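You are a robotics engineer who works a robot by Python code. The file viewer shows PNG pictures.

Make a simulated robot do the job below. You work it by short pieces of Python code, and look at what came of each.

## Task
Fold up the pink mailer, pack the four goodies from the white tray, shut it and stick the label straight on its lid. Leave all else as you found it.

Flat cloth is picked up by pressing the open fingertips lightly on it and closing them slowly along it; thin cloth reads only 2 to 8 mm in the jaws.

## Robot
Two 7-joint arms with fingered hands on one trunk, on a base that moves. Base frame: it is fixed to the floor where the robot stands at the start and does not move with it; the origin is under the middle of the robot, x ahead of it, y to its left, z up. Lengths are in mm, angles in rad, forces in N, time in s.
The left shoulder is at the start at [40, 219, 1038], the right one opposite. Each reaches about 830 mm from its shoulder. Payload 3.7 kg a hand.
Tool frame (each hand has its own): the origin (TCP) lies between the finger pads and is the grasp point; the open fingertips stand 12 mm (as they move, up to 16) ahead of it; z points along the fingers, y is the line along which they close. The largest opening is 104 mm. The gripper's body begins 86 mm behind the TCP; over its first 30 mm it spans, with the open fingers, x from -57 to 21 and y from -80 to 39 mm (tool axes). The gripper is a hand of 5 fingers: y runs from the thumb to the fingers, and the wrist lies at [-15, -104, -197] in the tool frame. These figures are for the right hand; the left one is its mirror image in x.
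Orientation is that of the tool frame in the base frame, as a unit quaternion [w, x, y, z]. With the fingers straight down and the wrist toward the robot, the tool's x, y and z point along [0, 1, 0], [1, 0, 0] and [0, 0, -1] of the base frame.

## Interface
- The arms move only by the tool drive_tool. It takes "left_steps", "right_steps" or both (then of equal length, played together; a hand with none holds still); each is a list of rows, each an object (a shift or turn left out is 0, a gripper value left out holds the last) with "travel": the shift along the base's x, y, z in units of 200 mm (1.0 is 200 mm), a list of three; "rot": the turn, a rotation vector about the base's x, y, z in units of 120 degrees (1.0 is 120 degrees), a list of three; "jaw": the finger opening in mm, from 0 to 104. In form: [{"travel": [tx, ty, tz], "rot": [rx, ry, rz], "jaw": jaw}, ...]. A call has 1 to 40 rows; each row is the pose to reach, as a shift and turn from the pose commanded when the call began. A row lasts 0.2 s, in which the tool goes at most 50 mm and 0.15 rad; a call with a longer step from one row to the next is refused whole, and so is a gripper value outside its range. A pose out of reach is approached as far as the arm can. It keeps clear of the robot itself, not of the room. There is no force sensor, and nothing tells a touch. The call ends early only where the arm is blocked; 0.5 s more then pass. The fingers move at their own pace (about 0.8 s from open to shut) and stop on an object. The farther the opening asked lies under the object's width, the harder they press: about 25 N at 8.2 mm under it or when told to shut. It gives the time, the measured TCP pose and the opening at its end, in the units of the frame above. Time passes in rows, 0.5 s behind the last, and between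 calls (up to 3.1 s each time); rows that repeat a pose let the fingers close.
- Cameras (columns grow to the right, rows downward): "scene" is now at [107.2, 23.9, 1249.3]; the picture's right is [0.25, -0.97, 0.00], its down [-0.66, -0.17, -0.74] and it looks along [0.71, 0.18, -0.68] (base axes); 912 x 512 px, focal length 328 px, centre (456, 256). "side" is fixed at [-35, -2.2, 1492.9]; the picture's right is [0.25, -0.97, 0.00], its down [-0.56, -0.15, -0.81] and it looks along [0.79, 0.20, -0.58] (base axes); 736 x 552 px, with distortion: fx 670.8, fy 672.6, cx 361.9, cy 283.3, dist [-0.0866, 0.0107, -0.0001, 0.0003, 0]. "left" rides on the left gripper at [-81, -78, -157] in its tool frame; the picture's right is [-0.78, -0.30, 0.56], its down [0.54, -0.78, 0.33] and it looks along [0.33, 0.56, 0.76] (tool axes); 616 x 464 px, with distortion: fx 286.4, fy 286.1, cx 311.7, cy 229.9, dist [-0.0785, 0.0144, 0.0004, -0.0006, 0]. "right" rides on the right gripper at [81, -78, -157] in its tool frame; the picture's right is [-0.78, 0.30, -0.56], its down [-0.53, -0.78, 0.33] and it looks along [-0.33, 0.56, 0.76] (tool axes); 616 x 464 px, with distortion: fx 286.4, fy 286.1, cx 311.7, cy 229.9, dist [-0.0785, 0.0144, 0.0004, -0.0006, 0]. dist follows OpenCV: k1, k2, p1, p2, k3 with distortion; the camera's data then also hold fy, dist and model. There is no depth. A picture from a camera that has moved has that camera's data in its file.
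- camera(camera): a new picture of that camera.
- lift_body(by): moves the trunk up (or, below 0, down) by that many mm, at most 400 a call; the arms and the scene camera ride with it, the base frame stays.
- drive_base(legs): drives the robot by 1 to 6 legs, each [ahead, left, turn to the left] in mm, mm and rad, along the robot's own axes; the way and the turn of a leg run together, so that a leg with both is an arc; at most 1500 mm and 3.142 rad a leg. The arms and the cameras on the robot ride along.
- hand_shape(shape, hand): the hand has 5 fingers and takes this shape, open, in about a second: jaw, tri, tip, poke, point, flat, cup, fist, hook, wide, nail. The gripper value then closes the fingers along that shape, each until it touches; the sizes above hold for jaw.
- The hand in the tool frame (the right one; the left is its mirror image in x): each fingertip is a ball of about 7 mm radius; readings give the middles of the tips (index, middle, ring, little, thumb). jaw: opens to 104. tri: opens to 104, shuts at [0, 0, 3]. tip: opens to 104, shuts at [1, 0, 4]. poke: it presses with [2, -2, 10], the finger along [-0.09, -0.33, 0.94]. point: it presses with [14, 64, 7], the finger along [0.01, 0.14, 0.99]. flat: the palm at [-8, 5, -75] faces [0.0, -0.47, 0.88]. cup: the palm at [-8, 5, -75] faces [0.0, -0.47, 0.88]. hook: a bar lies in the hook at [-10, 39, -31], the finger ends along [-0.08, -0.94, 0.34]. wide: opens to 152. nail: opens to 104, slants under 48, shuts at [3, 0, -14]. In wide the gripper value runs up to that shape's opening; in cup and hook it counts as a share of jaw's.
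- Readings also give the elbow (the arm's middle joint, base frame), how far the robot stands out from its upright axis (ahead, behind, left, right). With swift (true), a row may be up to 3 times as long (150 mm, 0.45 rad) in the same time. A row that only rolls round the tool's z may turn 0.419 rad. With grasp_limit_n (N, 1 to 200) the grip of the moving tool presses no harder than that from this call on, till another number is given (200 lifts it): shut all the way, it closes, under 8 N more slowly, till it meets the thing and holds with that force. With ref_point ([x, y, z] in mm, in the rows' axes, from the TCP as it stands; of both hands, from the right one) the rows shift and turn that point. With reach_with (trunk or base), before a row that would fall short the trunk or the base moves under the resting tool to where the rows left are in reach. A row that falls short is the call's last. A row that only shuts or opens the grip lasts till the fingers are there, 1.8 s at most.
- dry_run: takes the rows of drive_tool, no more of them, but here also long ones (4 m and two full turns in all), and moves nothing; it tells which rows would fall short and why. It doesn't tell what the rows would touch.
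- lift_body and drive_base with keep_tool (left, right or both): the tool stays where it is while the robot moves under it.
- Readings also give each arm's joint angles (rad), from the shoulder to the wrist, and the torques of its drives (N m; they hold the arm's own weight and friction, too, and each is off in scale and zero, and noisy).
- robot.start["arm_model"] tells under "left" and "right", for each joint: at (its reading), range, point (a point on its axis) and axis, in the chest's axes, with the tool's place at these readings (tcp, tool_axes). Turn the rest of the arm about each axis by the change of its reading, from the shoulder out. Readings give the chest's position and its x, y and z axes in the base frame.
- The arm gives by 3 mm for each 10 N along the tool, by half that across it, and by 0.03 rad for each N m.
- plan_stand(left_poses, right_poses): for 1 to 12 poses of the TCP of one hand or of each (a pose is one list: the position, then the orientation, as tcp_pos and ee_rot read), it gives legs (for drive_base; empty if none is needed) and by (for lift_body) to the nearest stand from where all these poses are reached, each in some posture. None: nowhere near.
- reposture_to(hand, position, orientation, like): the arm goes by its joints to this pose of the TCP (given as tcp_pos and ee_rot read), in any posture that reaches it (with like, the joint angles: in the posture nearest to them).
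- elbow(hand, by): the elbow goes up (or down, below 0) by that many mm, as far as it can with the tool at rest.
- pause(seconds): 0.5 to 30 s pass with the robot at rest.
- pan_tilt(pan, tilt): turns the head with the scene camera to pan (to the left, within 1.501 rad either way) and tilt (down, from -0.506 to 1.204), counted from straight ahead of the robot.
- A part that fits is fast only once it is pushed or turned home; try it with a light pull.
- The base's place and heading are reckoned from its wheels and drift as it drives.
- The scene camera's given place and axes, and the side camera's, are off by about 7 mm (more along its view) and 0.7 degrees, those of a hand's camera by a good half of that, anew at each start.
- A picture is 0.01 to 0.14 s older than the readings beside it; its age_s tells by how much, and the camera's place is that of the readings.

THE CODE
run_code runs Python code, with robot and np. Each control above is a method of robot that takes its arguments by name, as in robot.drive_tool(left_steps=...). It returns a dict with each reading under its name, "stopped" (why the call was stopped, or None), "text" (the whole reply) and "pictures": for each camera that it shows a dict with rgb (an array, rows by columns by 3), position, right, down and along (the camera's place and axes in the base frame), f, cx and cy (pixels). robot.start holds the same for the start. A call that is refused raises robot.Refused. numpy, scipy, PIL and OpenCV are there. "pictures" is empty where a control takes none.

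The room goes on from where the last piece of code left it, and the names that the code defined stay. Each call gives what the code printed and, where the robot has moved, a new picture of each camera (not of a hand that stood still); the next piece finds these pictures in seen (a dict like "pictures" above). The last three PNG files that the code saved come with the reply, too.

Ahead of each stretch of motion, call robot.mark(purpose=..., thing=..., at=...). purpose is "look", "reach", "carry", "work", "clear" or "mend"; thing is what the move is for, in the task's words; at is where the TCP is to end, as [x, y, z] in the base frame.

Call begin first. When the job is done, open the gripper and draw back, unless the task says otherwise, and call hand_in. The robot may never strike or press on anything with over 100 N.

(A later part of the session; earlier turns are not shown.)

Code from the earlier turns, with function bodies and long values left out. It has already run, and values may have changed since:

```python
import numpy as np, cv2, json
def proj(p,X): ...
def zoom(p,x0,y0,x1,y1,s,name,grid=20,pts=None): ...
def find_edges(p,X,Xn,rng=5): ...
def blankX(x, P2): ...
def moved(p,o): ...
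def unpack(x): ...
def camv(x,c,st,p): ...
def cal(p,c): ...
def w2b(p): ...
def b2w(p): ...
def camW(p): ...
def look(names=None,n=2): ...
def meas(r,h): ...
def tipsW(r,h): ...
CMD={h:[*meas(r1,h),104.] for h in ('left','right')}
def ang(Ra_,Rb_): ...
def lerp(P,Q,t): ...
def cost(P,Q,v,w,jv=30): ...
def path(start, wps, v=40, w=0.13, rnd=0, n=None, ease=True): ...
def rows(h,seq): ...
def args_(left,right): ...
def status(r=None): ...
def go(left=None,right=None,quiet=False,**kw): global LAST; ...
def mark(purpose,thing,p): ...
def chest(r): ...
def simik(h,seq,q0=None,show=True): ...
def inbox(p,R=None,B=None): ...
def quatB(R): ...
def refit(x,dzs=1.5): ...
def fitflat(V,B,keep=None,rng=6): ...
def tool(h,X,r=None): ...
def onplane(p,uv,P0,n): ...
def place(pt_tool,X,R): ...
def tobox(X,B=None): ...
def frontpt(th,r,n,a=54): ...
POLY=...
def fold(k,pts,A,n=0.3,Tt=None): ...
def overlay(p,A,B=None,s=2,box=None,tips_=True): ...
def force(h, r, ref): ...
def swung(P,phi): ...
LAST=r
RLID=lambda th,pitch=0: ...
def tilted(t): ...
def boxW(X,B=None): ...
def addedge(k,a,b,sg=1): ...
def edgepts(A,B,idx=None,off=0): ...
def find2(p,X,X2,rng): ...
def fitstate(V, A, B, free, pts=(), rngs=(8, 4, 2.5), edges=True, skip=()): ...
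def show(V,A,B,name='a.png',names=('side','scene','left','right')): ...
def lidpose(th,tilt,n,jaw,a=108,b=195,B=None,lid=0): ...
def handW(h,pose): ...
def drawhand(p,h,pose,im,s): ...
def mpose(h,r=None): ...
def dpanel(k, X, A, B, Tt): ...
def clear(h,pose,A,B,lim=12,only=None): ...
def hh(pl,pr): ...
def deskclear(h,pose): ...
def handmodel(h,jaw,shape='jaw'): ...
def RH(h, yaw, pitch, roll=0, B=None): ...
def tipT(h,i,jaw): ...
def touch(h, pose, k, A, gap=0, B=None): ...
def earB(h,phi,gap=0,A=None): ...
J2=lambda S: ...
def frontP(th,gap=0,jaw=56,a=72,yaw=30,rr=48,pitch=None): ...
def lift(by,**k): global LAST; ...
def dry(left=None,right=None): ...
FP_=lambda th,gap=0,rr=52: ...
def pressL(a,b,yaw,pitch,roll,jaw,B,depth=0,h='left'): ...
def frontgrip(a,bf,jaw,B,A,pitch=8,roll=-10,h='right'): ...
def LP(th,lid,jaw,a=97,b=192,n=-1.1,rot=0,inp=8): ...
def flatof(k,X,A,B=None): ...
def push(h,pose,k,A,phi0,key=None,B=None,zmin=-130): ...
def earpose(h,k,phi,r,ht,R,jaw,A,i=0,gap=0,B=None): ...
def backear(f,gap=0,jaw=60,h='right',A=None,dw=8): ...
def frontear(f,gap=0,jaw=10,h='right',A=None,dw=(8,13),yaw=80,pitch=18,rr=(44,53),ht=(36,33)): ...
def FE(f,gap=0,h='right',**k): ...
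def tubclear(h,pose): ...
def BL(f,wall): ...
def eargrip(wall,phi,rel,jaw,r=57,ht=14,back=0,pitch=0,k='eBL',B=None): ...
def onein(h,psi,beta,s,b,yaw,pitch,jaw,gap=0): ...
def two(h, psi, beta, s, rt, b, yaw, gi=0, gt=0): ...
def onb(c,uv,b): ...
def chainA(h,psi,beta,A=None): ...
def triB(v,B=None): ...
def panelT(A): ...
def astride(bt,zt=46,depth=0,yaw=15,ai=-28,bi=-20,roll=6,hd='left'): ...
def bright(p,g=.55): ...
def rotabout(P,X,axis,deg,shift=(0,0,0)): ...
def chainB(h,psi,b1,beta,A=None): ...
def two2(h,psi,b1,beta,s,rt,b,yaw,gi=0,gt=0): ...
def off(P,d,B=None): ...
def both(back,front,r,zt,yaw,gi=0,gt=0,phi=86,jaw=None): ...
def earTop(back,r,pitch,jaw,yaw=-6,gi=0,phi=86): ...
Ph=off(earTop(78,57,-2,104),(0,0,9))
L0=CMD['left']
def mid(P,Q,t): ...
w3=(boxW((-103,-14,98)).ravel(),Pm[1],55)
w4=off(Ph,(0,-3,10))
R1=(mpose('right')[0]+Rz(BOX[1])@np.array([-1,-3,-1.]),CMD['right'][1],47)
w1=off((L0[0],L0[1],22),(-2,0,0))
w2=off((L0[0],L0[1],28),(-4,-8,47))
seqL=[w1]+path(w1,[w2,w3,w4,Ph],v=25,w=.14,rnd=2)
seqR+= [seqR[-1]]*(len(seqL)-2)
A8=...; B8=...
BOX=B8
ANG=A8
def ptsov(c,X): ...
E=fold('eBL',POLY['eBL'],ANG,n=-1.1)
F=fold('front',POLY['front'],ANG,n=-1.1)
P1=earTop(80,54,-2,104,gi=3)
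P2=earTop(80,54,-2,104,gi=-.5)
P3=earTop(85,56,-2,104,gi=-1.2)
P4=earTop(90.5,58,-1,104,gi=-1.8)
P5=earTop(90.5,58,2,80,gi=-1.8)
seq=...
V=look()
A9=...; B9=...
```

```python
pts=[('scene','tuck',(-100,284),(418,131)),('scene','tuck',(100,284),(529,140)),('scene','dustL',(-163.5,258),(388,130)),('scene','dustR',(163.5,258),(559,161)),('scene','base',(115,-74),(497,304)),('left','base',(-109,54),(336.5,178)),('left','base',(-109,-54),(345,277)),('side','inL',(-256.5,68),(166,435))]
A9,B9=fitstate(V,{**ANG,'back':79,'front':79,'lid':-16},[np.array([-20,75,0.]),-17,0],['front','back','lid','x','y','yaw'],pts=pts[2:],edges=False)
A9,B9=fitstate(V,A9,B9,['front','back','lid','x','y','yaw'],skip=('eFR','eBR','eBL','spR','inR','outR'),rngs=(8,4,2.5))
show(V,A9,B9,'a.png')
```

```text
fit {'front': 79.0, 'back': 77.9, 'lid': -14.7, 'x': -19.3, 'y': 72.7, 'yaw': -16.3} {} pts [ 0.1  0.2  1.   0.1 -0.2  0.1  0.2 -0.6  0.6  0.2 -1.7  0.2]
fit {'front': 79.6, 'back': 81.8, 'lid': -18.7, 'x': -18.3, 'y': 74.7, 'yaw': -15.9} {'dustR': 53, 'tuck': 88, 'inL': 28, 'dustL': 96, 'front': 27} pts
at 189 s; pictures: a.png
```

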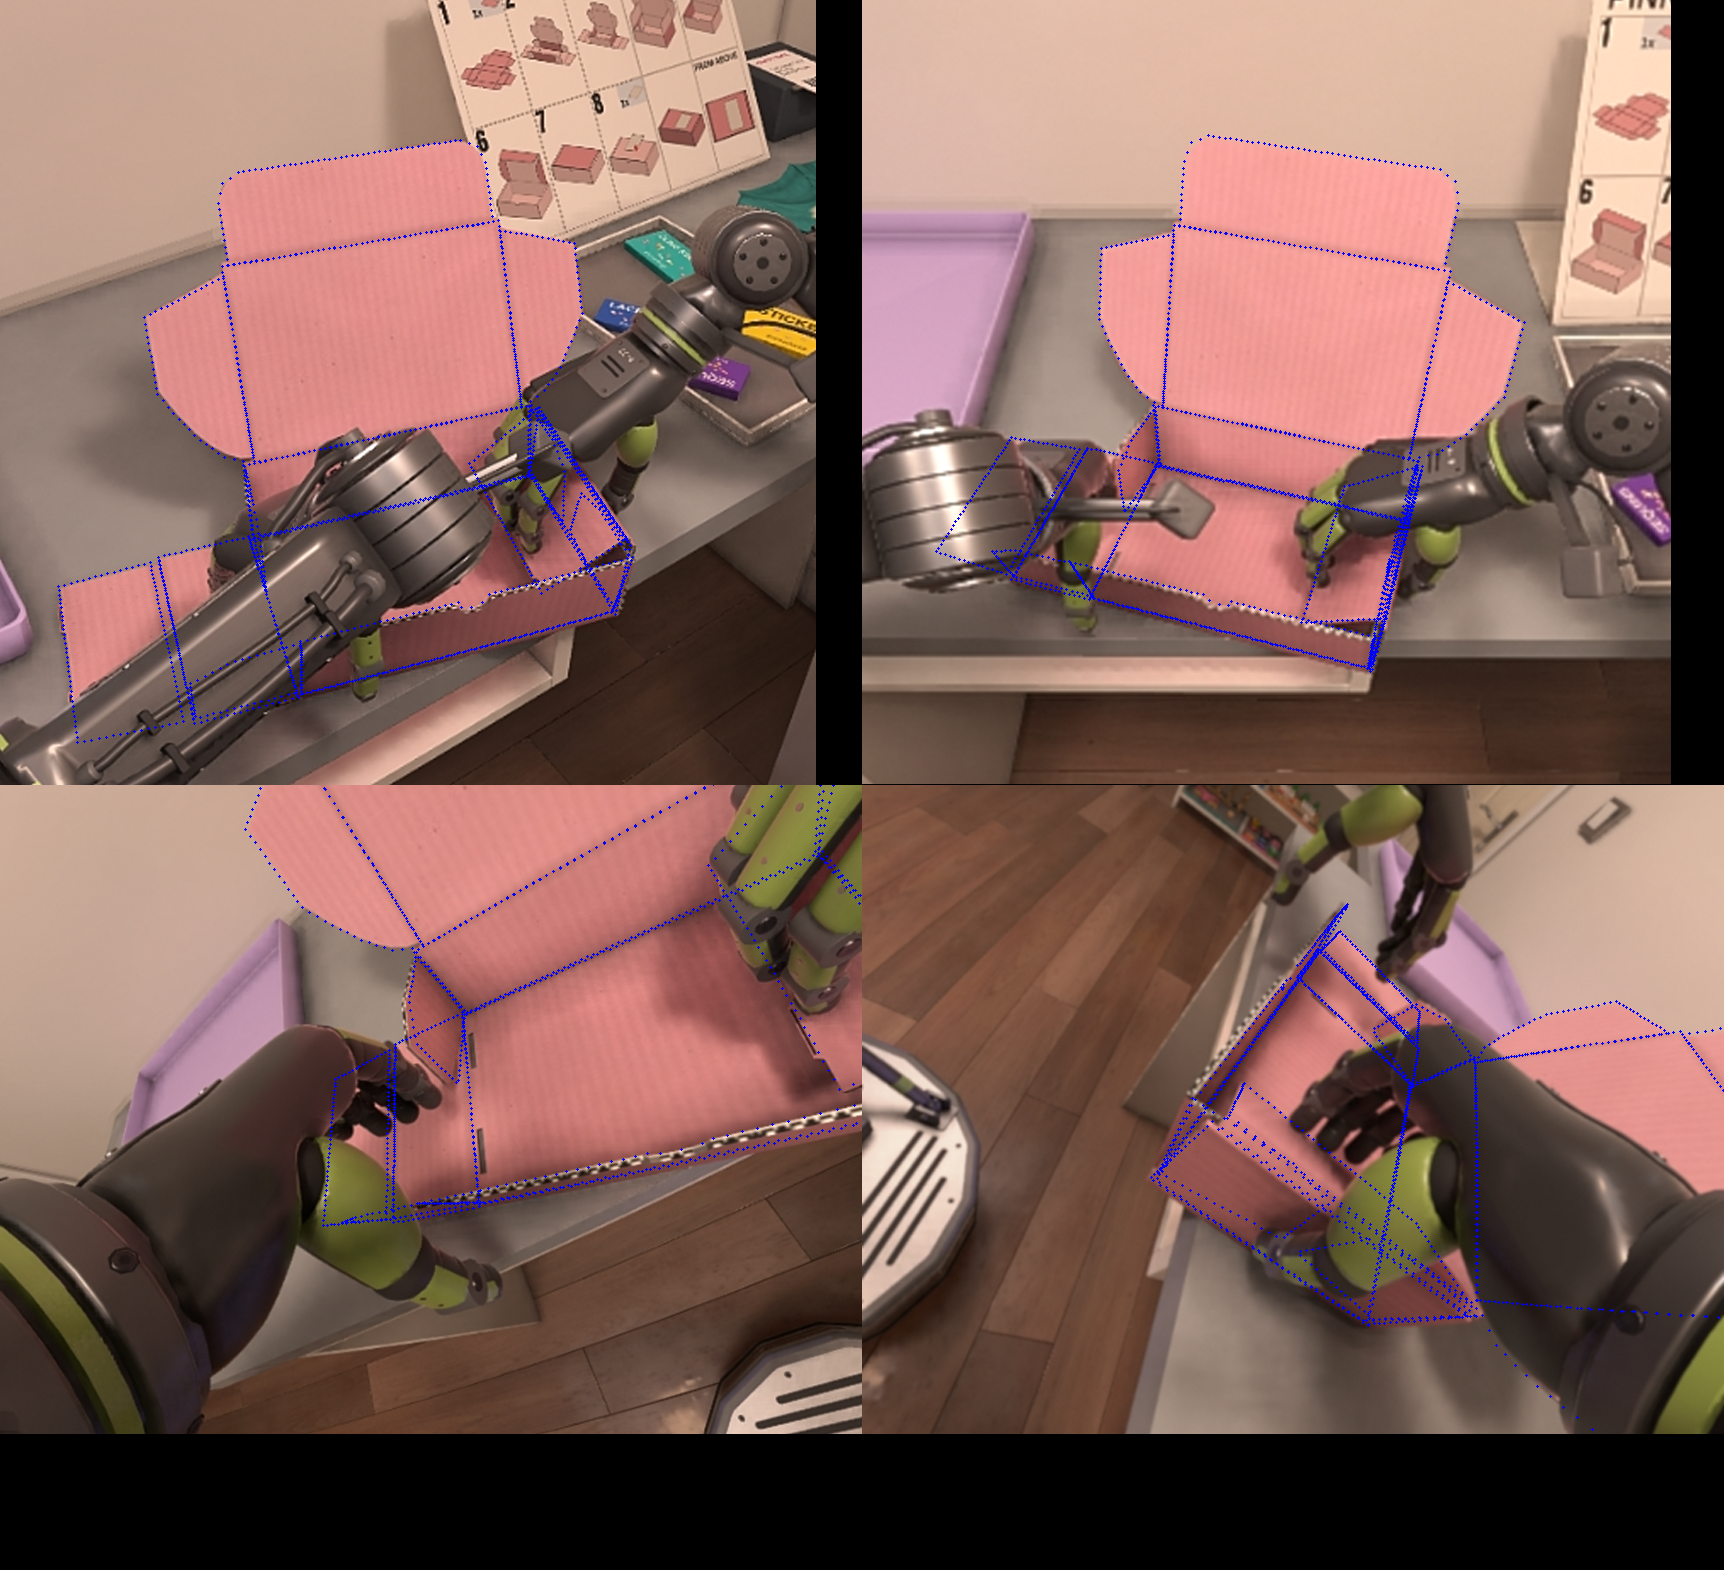

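```python
BOX=B9; ANG={**A9,'back':80.5,'lid':-17.4}
print([tobox(t).round(1) for t in tipsW(LAST,'right')]); print([tobox(t).round(1) for t in tipsW(LAST,'left')])
zoom(V['left'],490,60,616,240,5.5,'a.png',10)
zoom(V['side'],400,320,520,465,7,'b.png',10)
zoom(V['right'],190,150,400,400,4,'c.png',20)
```

```text
[array([ 64.7, -34.4,  44.3]), array([ 63.5, -17.7,  46.4]), array([61.6, -0.3, 47.5]), array([60.7, 13.2, 60.5]), array([125.6, -20.4,  36.1])]
[array([-105.9,  -28.4,   60. ]), array([-122.4,  -33.2,   60. ]), array([-137.9,  -38.4,   63.3]), array([-152.9,  -41.3,   78.7]), array([ -83.8, -122.3,   57.1])]
at 189 s; pictures: a.png, b.png, c.png
```

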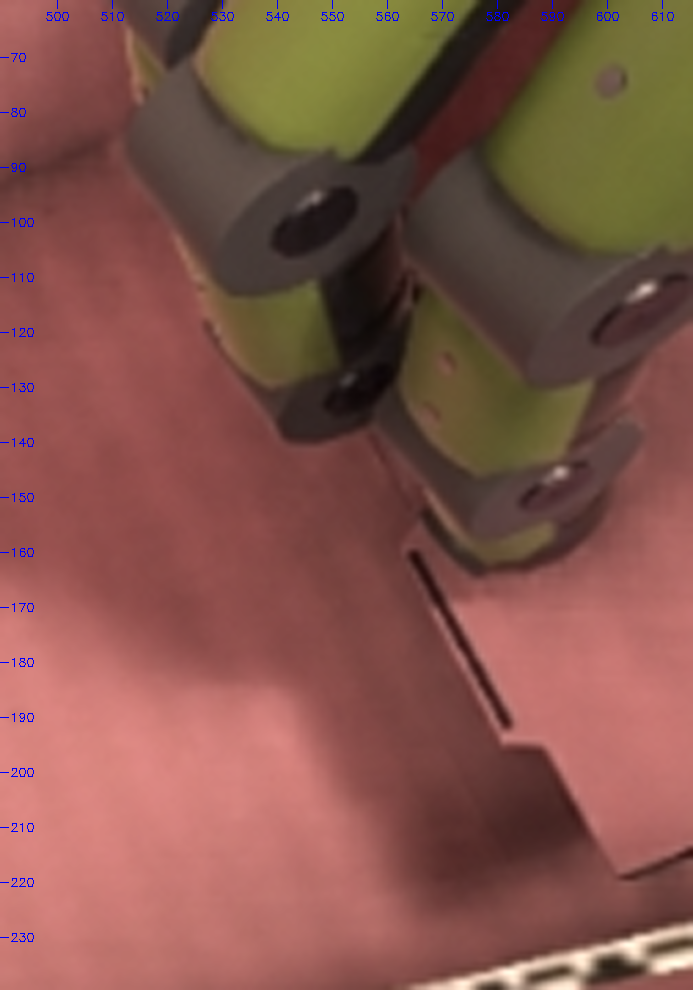

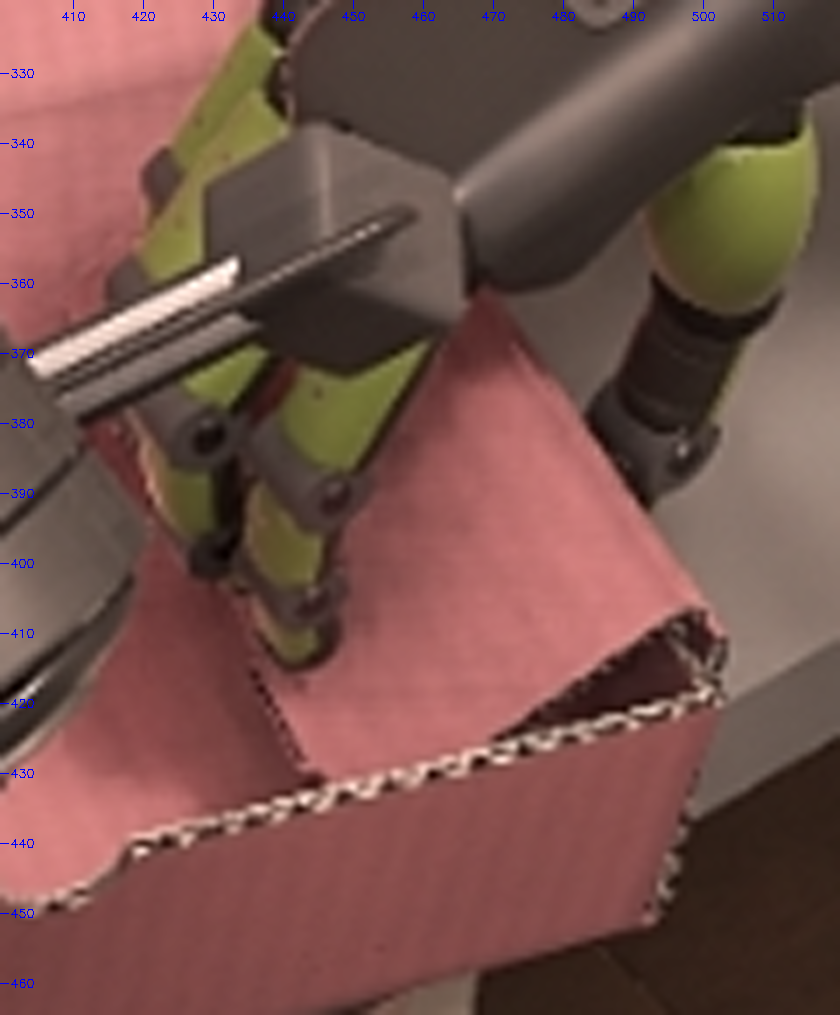

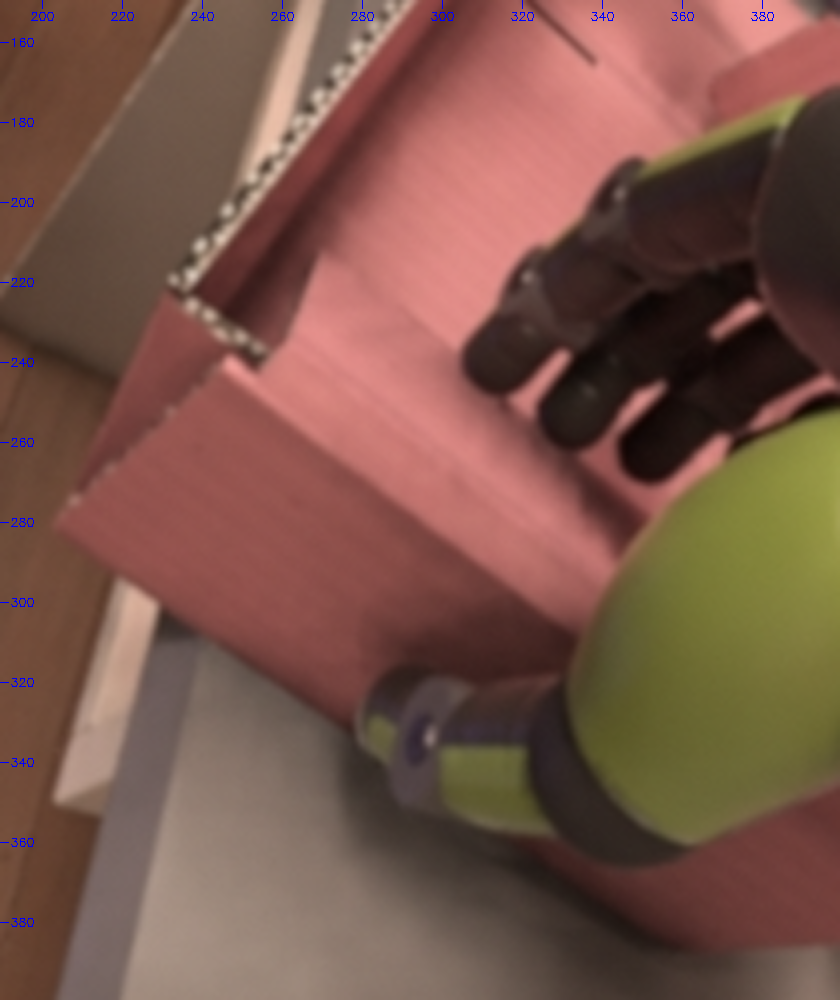

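```python
ANG.update(eBL=84,inR=124,outR=88,dR=-4)
fs=[0,20,40,60,80,95,110,125,140,155,167]
W_=[]
for f in fs:
    P,Aw=frontear(f,h='left',dw=(0,0),yaw=80); W_.append(P)
    print(f,tobox(P[0]).round(0),clear('left',P,Aw,BOX,lim=8),'tub',tubclear('left',P),'hh',round(hh(P,mpose('right'))),push('left',P,'eFL',ANG,max(0,f-15)))
o=simik('left',W_)
```

```text
0 [-164. -142.   25.] {'eFL': (0.0, (45, 22, -31))} tub 133 hh 192 (np.float64(0.0), 0.0, (45, 22, -31), array([-160., -140.,  -10.]))
20 [-171. -122.   29.] {'eFL': (0.0, (44, 21, -26))} tub 115 hh 189 (np.float64(20.0), 0.0, (44, 21, -26), array([-166., -135.,  -10.]))
40 [-169.  -99.   33.] {'eFL': (0.0, (44, 21, -26))} tub 102 hh 178 (np.float64(40.0), 0.0, (44, 21, -26), array([-172., -135.,   -9.]))
60 [-163.  -84.   36.] {'eFL': (0.0, (11, 39, -24))} tub 97 hh 167 (np.float64(60.0), 0.0, (11, 39, -24), array([-141., -144.,  -10.]))
80 [-155.  -71.   38.] {'eFL': (0.0, (11, 36, -19))} tub 95 hh 157 (np.float64(80.0), 0.0, (11, 36, -19), array([-146., -138.,  -11.]))
95 [-145.  -52.   40.] {'eFL': (0.0, (11, 36, -19))} tub 89 hh 144 (np.float64(95.0), 0.0, (11, 36, -19), array([-162., -137.,  -11.]))
110 [-130.  -38.   41.] {'eFL': (0.0, (-8, 30, -22)), 'eBL': (2.0, (43, 15, -16))} tub 88 hh 128 (np.float64(110.0), 0.0, (-8, 30, -22), array([-157., -140.,  -10.]))
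125 [-111.  -30.   41.] {'eFL': (0.0, (-7, 28, -17)), 'eBL': (1.9, (43, 13, -12))} tub 94 hh 110 (np.float64(125.0), 0.0, (-7, 28, -17), array([-168., -133.,  -10.]))
140 [-94. -34.  40.] {'eFL': (0.0, (-7, 26, -13))} tub 103 hh 92 (np.float64(140.0), 0.0, (-7, 26, -13), array([-174., -127.,  -10.]))
155 [-83. -46.  38.] {'eFL': (-0.0, (-7, 24, -8))} tub 110 hh 82 (np.float64(156.0), 1.1, (-7, 24, -8), array([-174., -122.,  -11.]))
167 [-77. -57.  36.] {'eFL': (-0.0, (-6, 11, 4))} tub 114 hh 78 (np.float64(168.0), 0.9, (-6, 11, 4), array([-164., -107.,  -10.]))
left max err 0.0 0.000 min margin 0.53 at row 0 [ 1.03  1.12 -1.39  1.65  2.34 -1.05 -1.57] end [ 0.85  0.73 -0.96  1.52  1.93 -1.18 -1.22]
at 189 s; pictures: none, as the robot has not moved
```

```python
Xi=tipsW(LAST,'right')[0]
Rr1=rotabout(CMD['right'],Xi,(0,0,1),-7.3); Rr2=off(Rr1,(1.5,0,-7))
S0,_=frontear(0,gap=7,h='left',dw=(0,0),yaw=80)
L0=CMD['left']
u1=off((L0[0],L0[1],76),(0,-4,36))
u2=(boxW((-150,-128,96)).ravel(),lerp(u1,S0,.6)[1],30)
u3=off(S0,(0,-8,35))
seq1=path(L0,[u1,u2,u3,S0],v=30,w=.14,rnd=2,ease=False)
seq2=path(S0,W_,v=13,w=.13,rnd=0,ease=False)
seqL=seq1+seq2
for i,P in enumerate(seq1): print(i,tobox(P[0]).round(0),round(P[2]),clear('left',P,{**ANG,'eFL':0},BOX,lim=8))
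print(len(seq1),len(seq2))
seqR=path(CMD['right'],[Rr1,Rr2],v=3,w=.04,rnd=1); seqR+=[seqR[-1]]*(len(seqL)-len(seqR))
dry(left=seqL,right=seqR)
```

```text
0 [-100.  -80.   88.] 75 {}
1 [-107.  -87.   95.] 68 {}
2 [-114.  -94.   97.] 62 {}
3 [-121. -100.   97.] 56 {}
4 [-128. -107.   97.] 50 {}
5 [-134. -113.   96.] 44 {}
6 [-140. -120.   94.] 38 {}
7 [-146. -126.   91.] 33 {}
8 [-151. -132.   88.] 28 {}
9 [-155. -138.   83.] 23 {}
10 [-158. -144.   76.] 19 {}
11 [-160. -149.   67.] 15 {}
12 [-163. -153.   53.] 11 {}
13 [-164. -148.   24.] 10 {'eFL': (6.8, (45, 22, -31))}
14 15
29 rows: every row is in reach
at 189 s; pictures: scene, side
```

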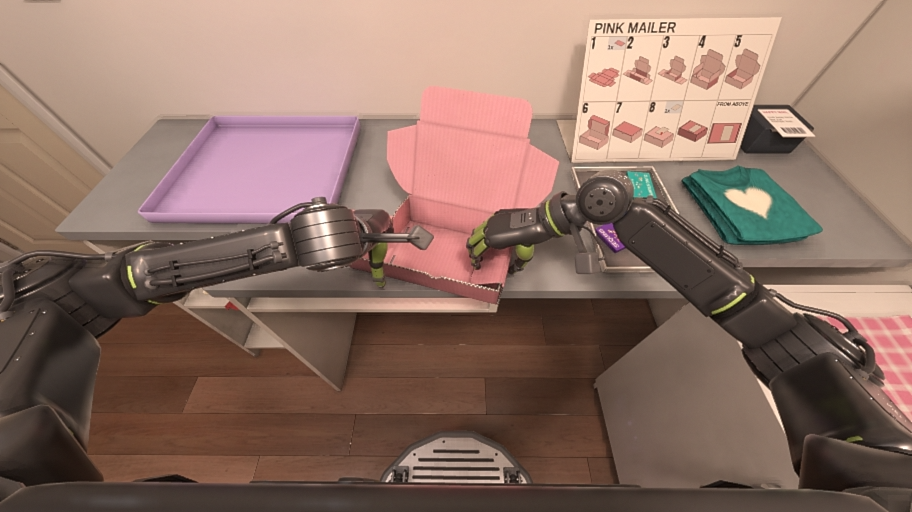

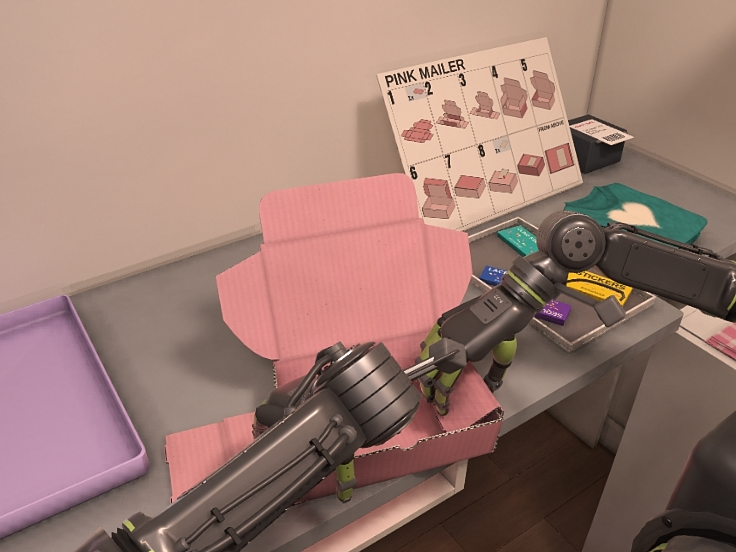

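```python
n1=len(seq1); 
mark('reach','front-left ear of the pink mailer',S0[0])
k=n1+6
go(left=seqL[:k],right=seqR[:k])
V=look()
A10,B10=fitstate(V,{**ANG,'eFL':55},BOX,['front','back','lid','x','y','yaw'],skip=('eFR','eBR','eBL','spR','inR','outR','eFL'),rngs=(8,4,2.5))
show(V,A10,B10,'a.png')
print(tobox(seqL[k-1][0]).round(0))
```

```text
left p [-194.4   43.1   38.7] err [-3.1 -1.7  1.4] rot err [-0.1 -0.1  0.1] gap 10.4 q [ 1.06  0.94 -1.28  1.44  2.27 -1.16 -1.49]
   tips [[-6.4, 11.9, 3.9], [11.4, 11.3, 3.5], [26.7, 12.8, 1.0], [43.3, 14.0, -12.0], [-0.7, -13.3, 4.2]] tq [11.89, 2.53, 6.34, 1.26, 0.8, 0.08, -0.04]
right p [68.1 20.2 36. ] err [2.5 1.3 1.3] rot err [-0.2  0.2 -0.3] gap 48.6 q [ 0.68  0.7  -0.83  1.89  1.32 -1.08 -0.47]
   tips [[6.4, 31.9, 3.7], [-10.9, 30.1, 4.6], [-28.5, 30.3, 1.0], [-42.0, 31.5, -11.9], [-0.7, -31.8, 3.1]] tq [13.34, 3.21, 3.08, 3.26, 0.53, 1.1, -0.01]
t 194.0 stopped None chest [213.1, -247.3, 1206.9]
fit {'front': 84.7, 'back': 66.6, 'lid': -0.4, 'x': -11.3, 'y': 87.7, 'yaw': -19.8} {'front': 2, 'dustR': 9, 'tuck': 63, 'dustL': 8, 'inL': 12} pts 
[-158.  -76.   37.]
at 194 s; pictures: scene, right, left, side, a.png
```

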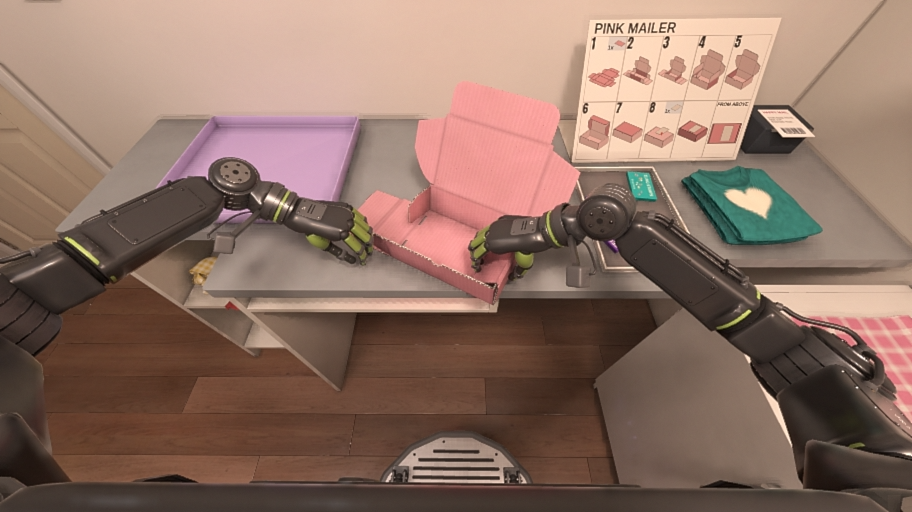

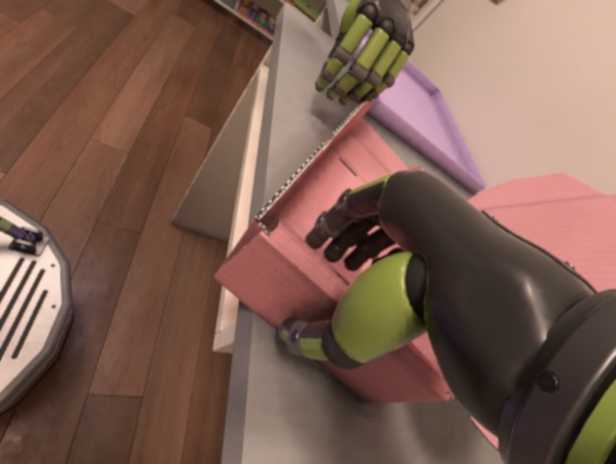

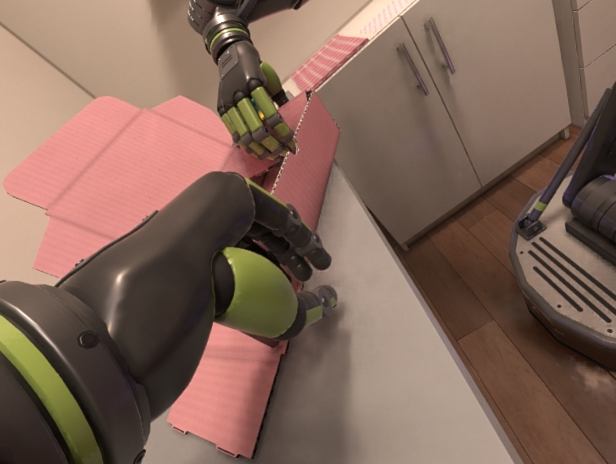

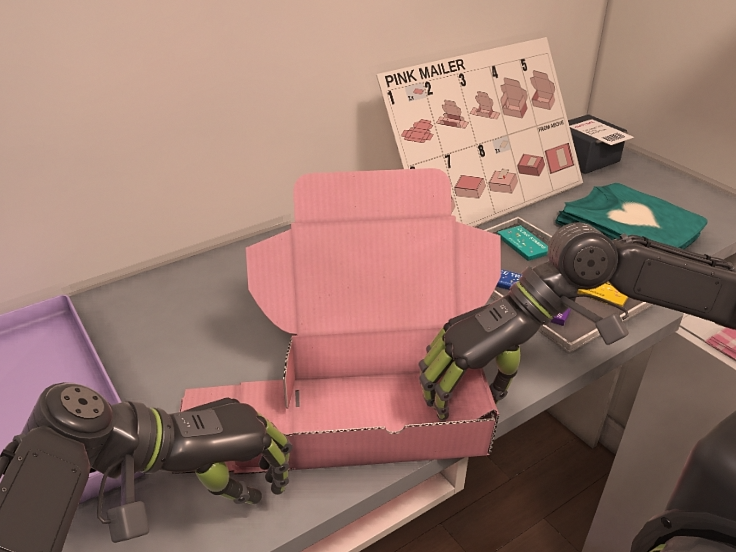

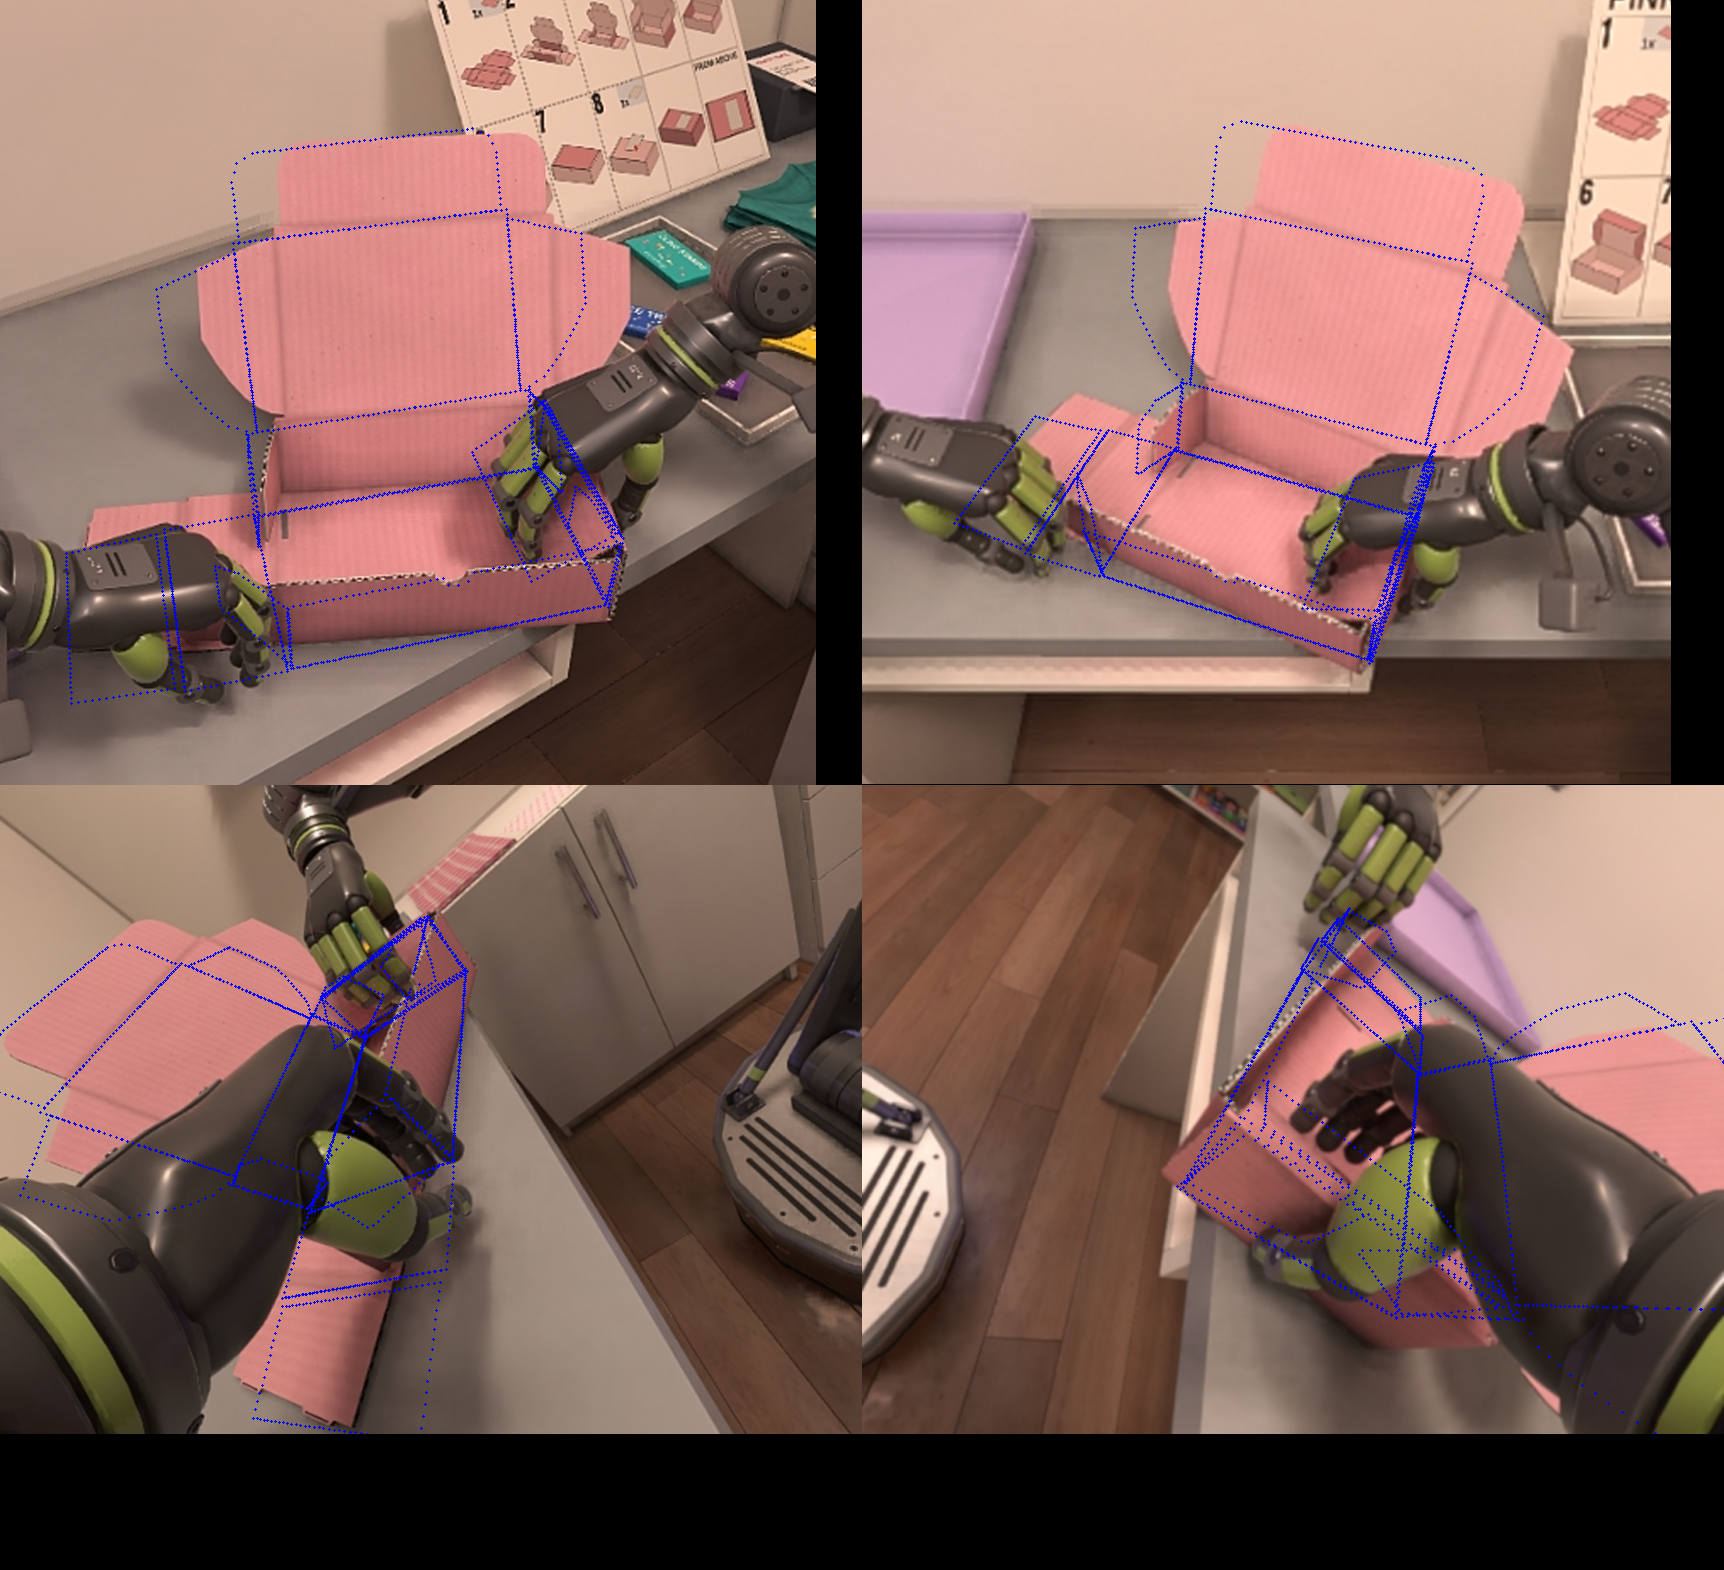

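```python
pts=[('scene','dustL',(-163.5,258),(418,121)),('scene','dustR',(163.5,258),(579.5,174)),('scene','base',(115,-74),(492,304)),('side','base',(-109,54),(298.5,390)),('side','inL',(-256.5,68),(187,389)),('scene','inL',(-256.5,68),(377,191)),('side','dustL',(-163.5,258),(247,247)),('side','dustR',(163.5,258),(500.5,235))]
A10,B10=fitstate(V,{**ANG,'eFL':15},[np.array([0,92,0.]),-28,0],['back','lid','x','y','yaw'],pts=pts,edges=False)
A10,B10=fitstate(V,A10,B10,['front','back','lid','x','y','yaw'],skip=('eFR','eBR','eBL','spR','inR','outR','eFL'),rngs=(5,3,2.5))
show(V,A10,B10,'a.png')
BOX=B10; ANG=A10
print([tobox(t).round(1) for t in tipsW(LAST,'right')]); print([tobox(t).round(1) for t in tipsW(LAST,'left')])
zoom(V['side'],390,330,520,465,7,'b.png',10)
zoom(V['scene'],330,170,450,280,8,'c.png',10)
```

```text
fit {'back': 80.9, 'lid': -16.7, 'x': -1.6, 'y': 88.3, 'yaw': -28.7} {} pts [ 0.9 -0.9  1.9 -0.8  1.4  0.8 -0.9  0.3 -1.6  0.3  0.5 -1.3 -1.1  0.9
  1.1  1.1]
fit {'front': 82.1, 'back': 80.7, 'lid': -17.2, 'x': -1.9, 'y': 89.6, 'yaw': -28.6} {'front': 14, 'dustR': 74, 'tuck': 129, 'inL': 70, 'dustL': 95} pts 
[array([ 64.7, -40.6,  37.2]), array([ 62.6, -23.3,  35.9]), array([59.2, -6.1, 39.4]), array([57. ,  7.3, 52.3]), array([124.8, -20.2,  28.1])]
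[array([-132.7, -134. ,   38.7]), array([-140.2, -117.8,   38.9]), array([-145.5, -103.5,   41.7]), array([-154.6,  -89.3,   54.4]), array([-156.9, -138. ,   30.6])]
at 194 s; pictures: a.png, b.png, c.png
```

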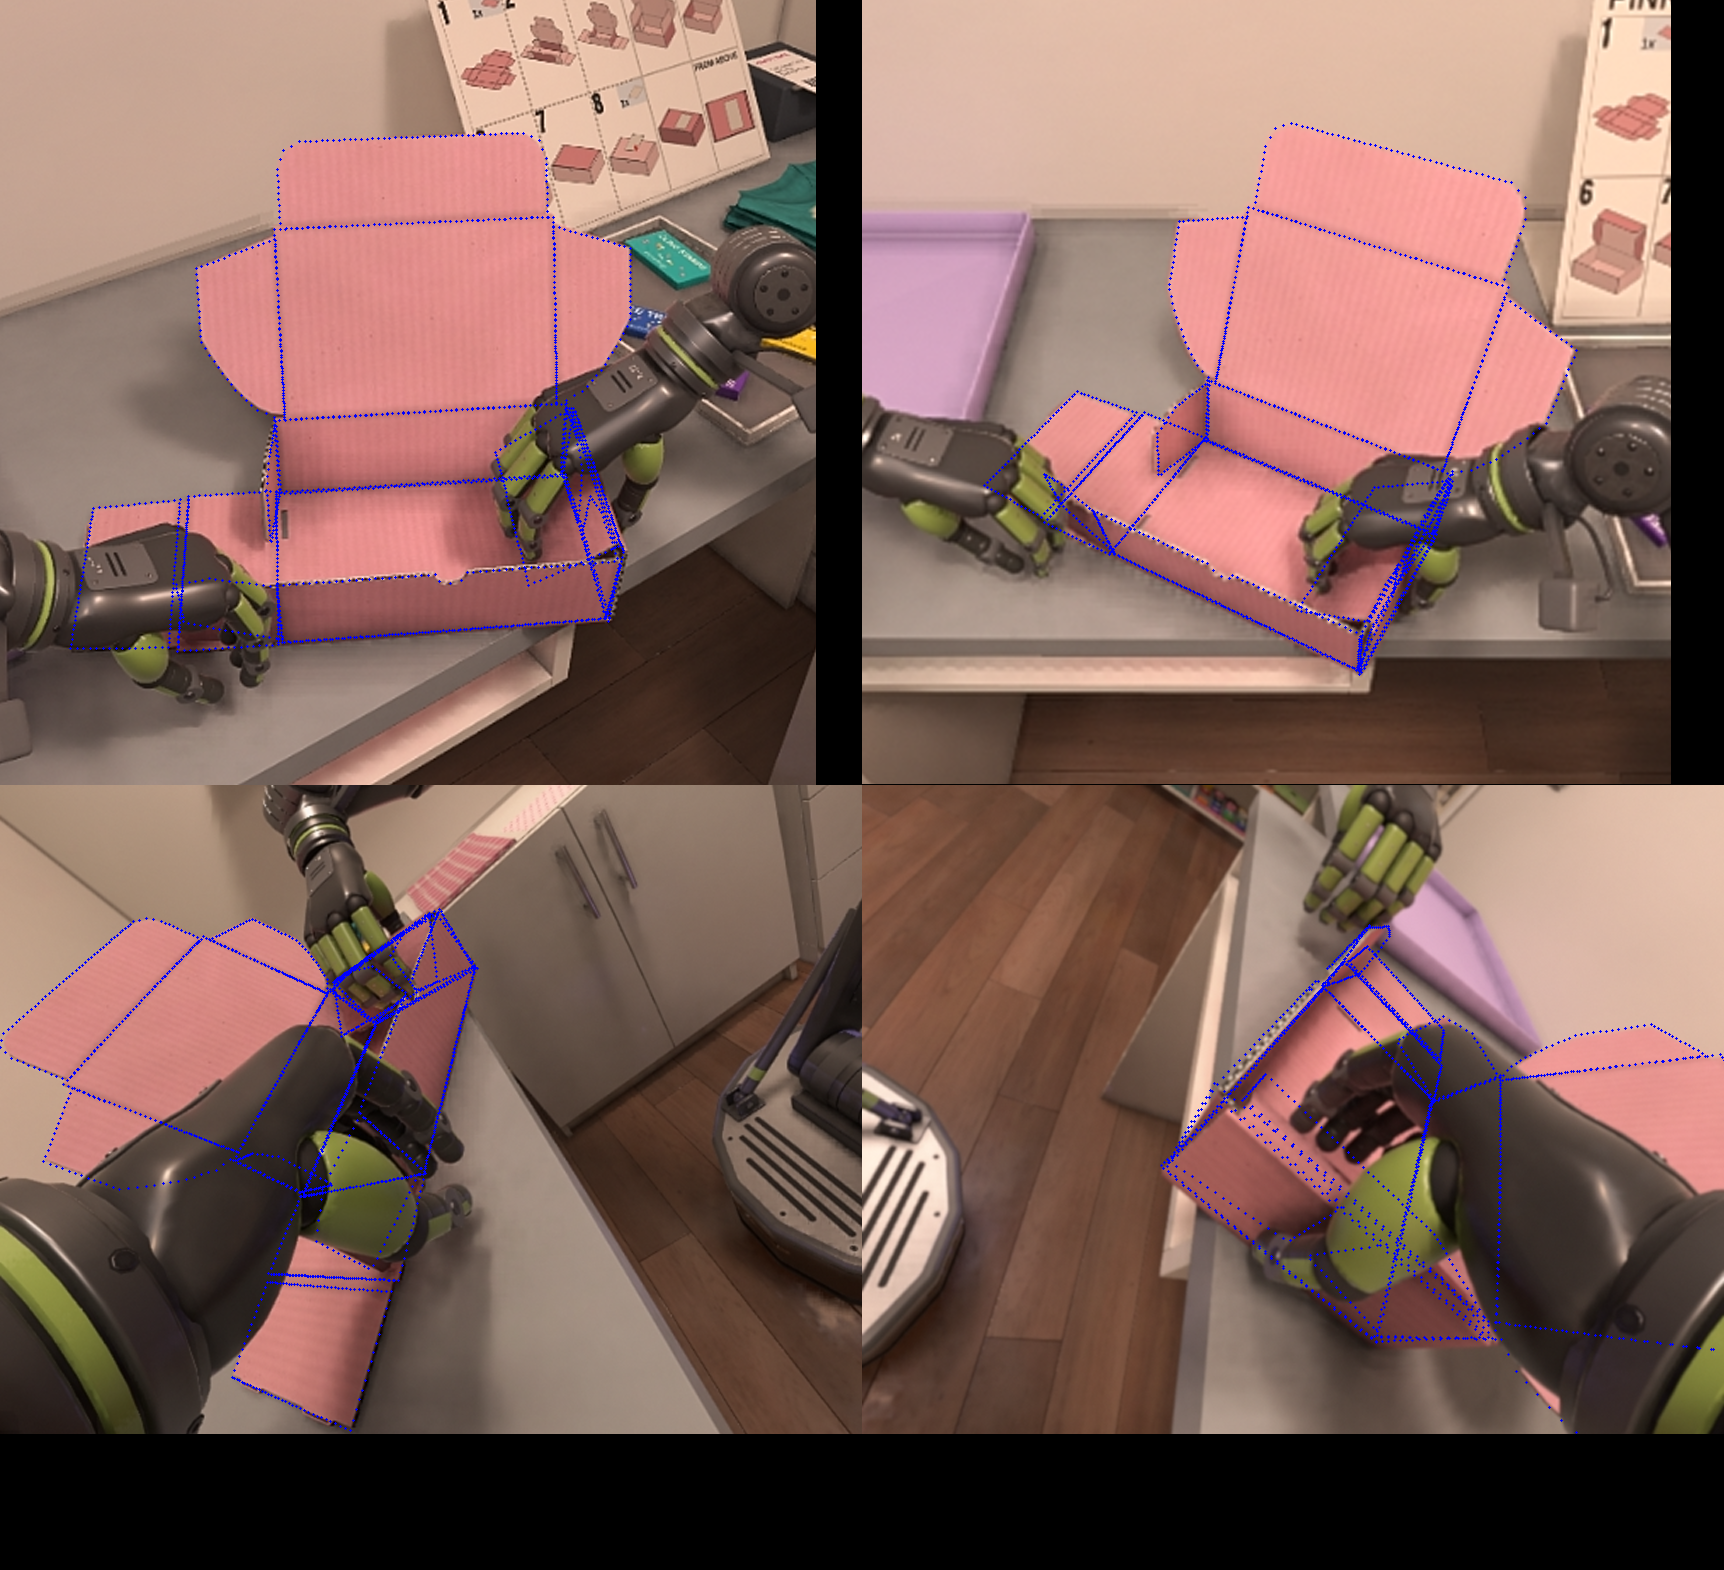

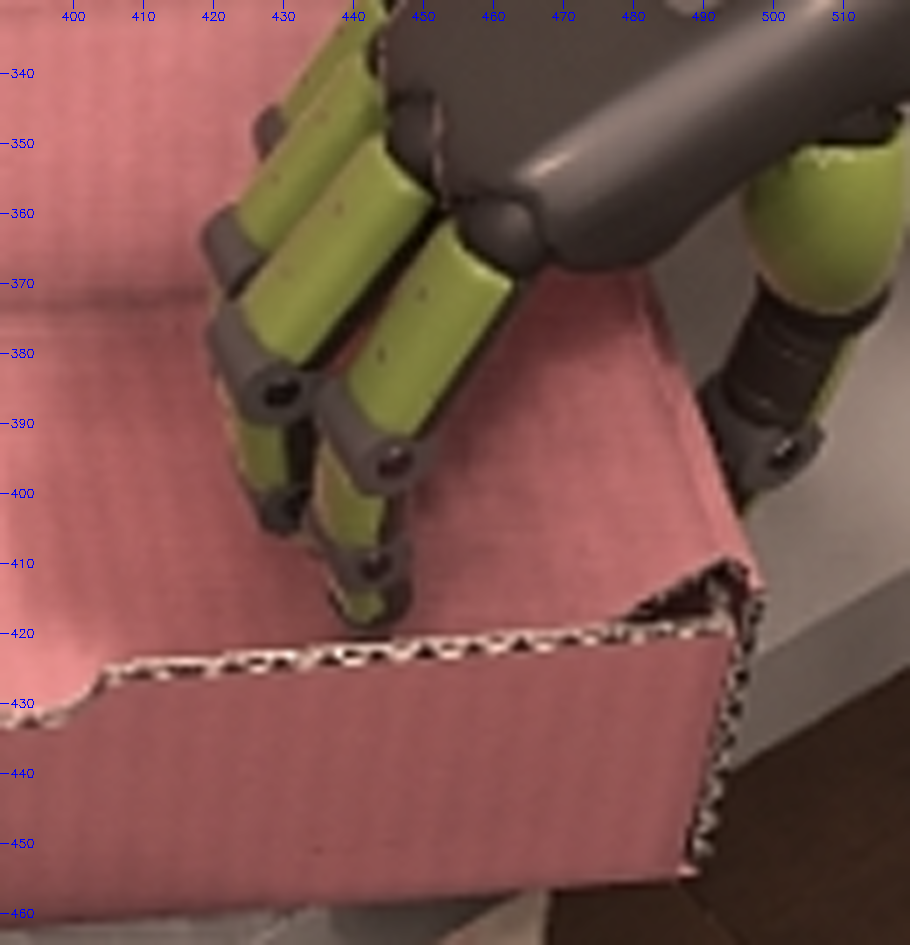

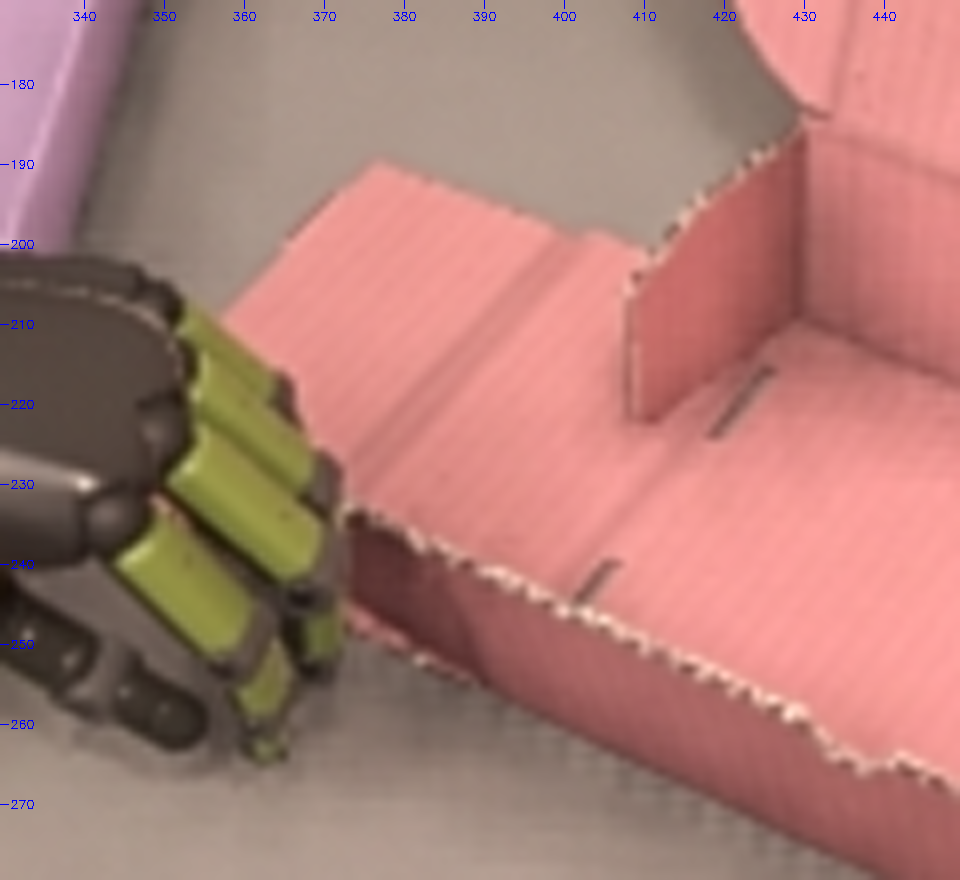

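```python
ANG['eFL']=12
L0=CMD['left']
Rw=RH('left',-4,4,0)
Pw=(boxW((-102,-24,112)).ravel(),Rw,104)
u1=off((L0[0],L0[1],12),(0,-8,45))
u2=(boxW((-135,-105,108)).ravel(),lerp(u1,Pw,.3)[1],35)
seqL=path(L0,[u1,u2,Pw],v=28,w=.14,rnd=2)
for i,P in enumerate(seqL): print(i,tobox(P[0]).round(0),round(P[2]),clear('left',P,ANG,BOX,lim=8),round(hh(P,mpose('right'))))
o=simik('left',seqL)
Xi=tipsW(LAST,'right')[0]
yawR=np.degrees(np.arctan2(*(CMD['right'][1][:2,0][::-1])))-np.degrees(np.arctan2(*(RH('right',90,8,0)[:2,0][::-1]))); print(yawR)
Rr1=rotabout(CMD['right'],Xi,(0,0,1),-yawR+2)
print([tobox(Rr1[0]+(mpose('right')[0]-CMD['right'][0])+Rr1[1]@np.array(t)).round(1) for t in LAST['right_fingertips']] if 'right_fingertips' in LAST else [k for k in LAST.keys()])
simik('right',[Rr1]); print(clear('right',Rr1,ANG,BOX,lim=10))
```

```text
0 [-145. -132.   50.] 11 {'eFL': (4.9, (43, 15, -12))} 166
1 [-144. -134.   76.] 13 {} 170
2 [-141. -124.   93.] 22 {} 165
3 [-137. -113.  100.] 30 {} 158
4 [-133. -101.  105.] 39 {} 147
5 [-128.  -89.  107.] 48 {} 140
6 [-124.  -78.  109.] 58 {} 134
7 [-119.  -66.  110.] 68 {} 131
8 [-114.  -54.  111.] 79 {} 130
9 [-109.  -42.  111.] 89 {} 133
10 [-104.  -30.  112.] 99 {} 140
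11 [-102.  -24.  112.] 104 {} 139
left max err 0.0 0.000 min margin 0.61 at row 9 [ 1.19  0.83 -1.24  1.9   1.04 -1.    0.48] end [ 1.22  0.71 -1.26  1.88  0.87 -1.17  0.74]
12.651347617129744
[array([ 64.3, -40.4,  37.1]), array([ 65.4, -23.1,  35.9]), array([65.1, -5.5, 39.5]), array([65.3,  8.1, 52.4]), array([127.1, -31.1,  28.2])]
right max err 0.0 0.000 min margin 0.50 at row 0 [ 0.64  0.73 -0.85  2.01  1.09 -1.04 -0.17] end [ 0.64  0.73 -0.85  2.01  1.09 -1.04 -0.17]
{'eFR': (4.5, (0, -31, 3)), 'outR': (-0.1, (0, -31, 3)), 'inR': (-7.9, (-27, 31, 0))}
at 194 s; pictures: none, as the robot has not moved
```

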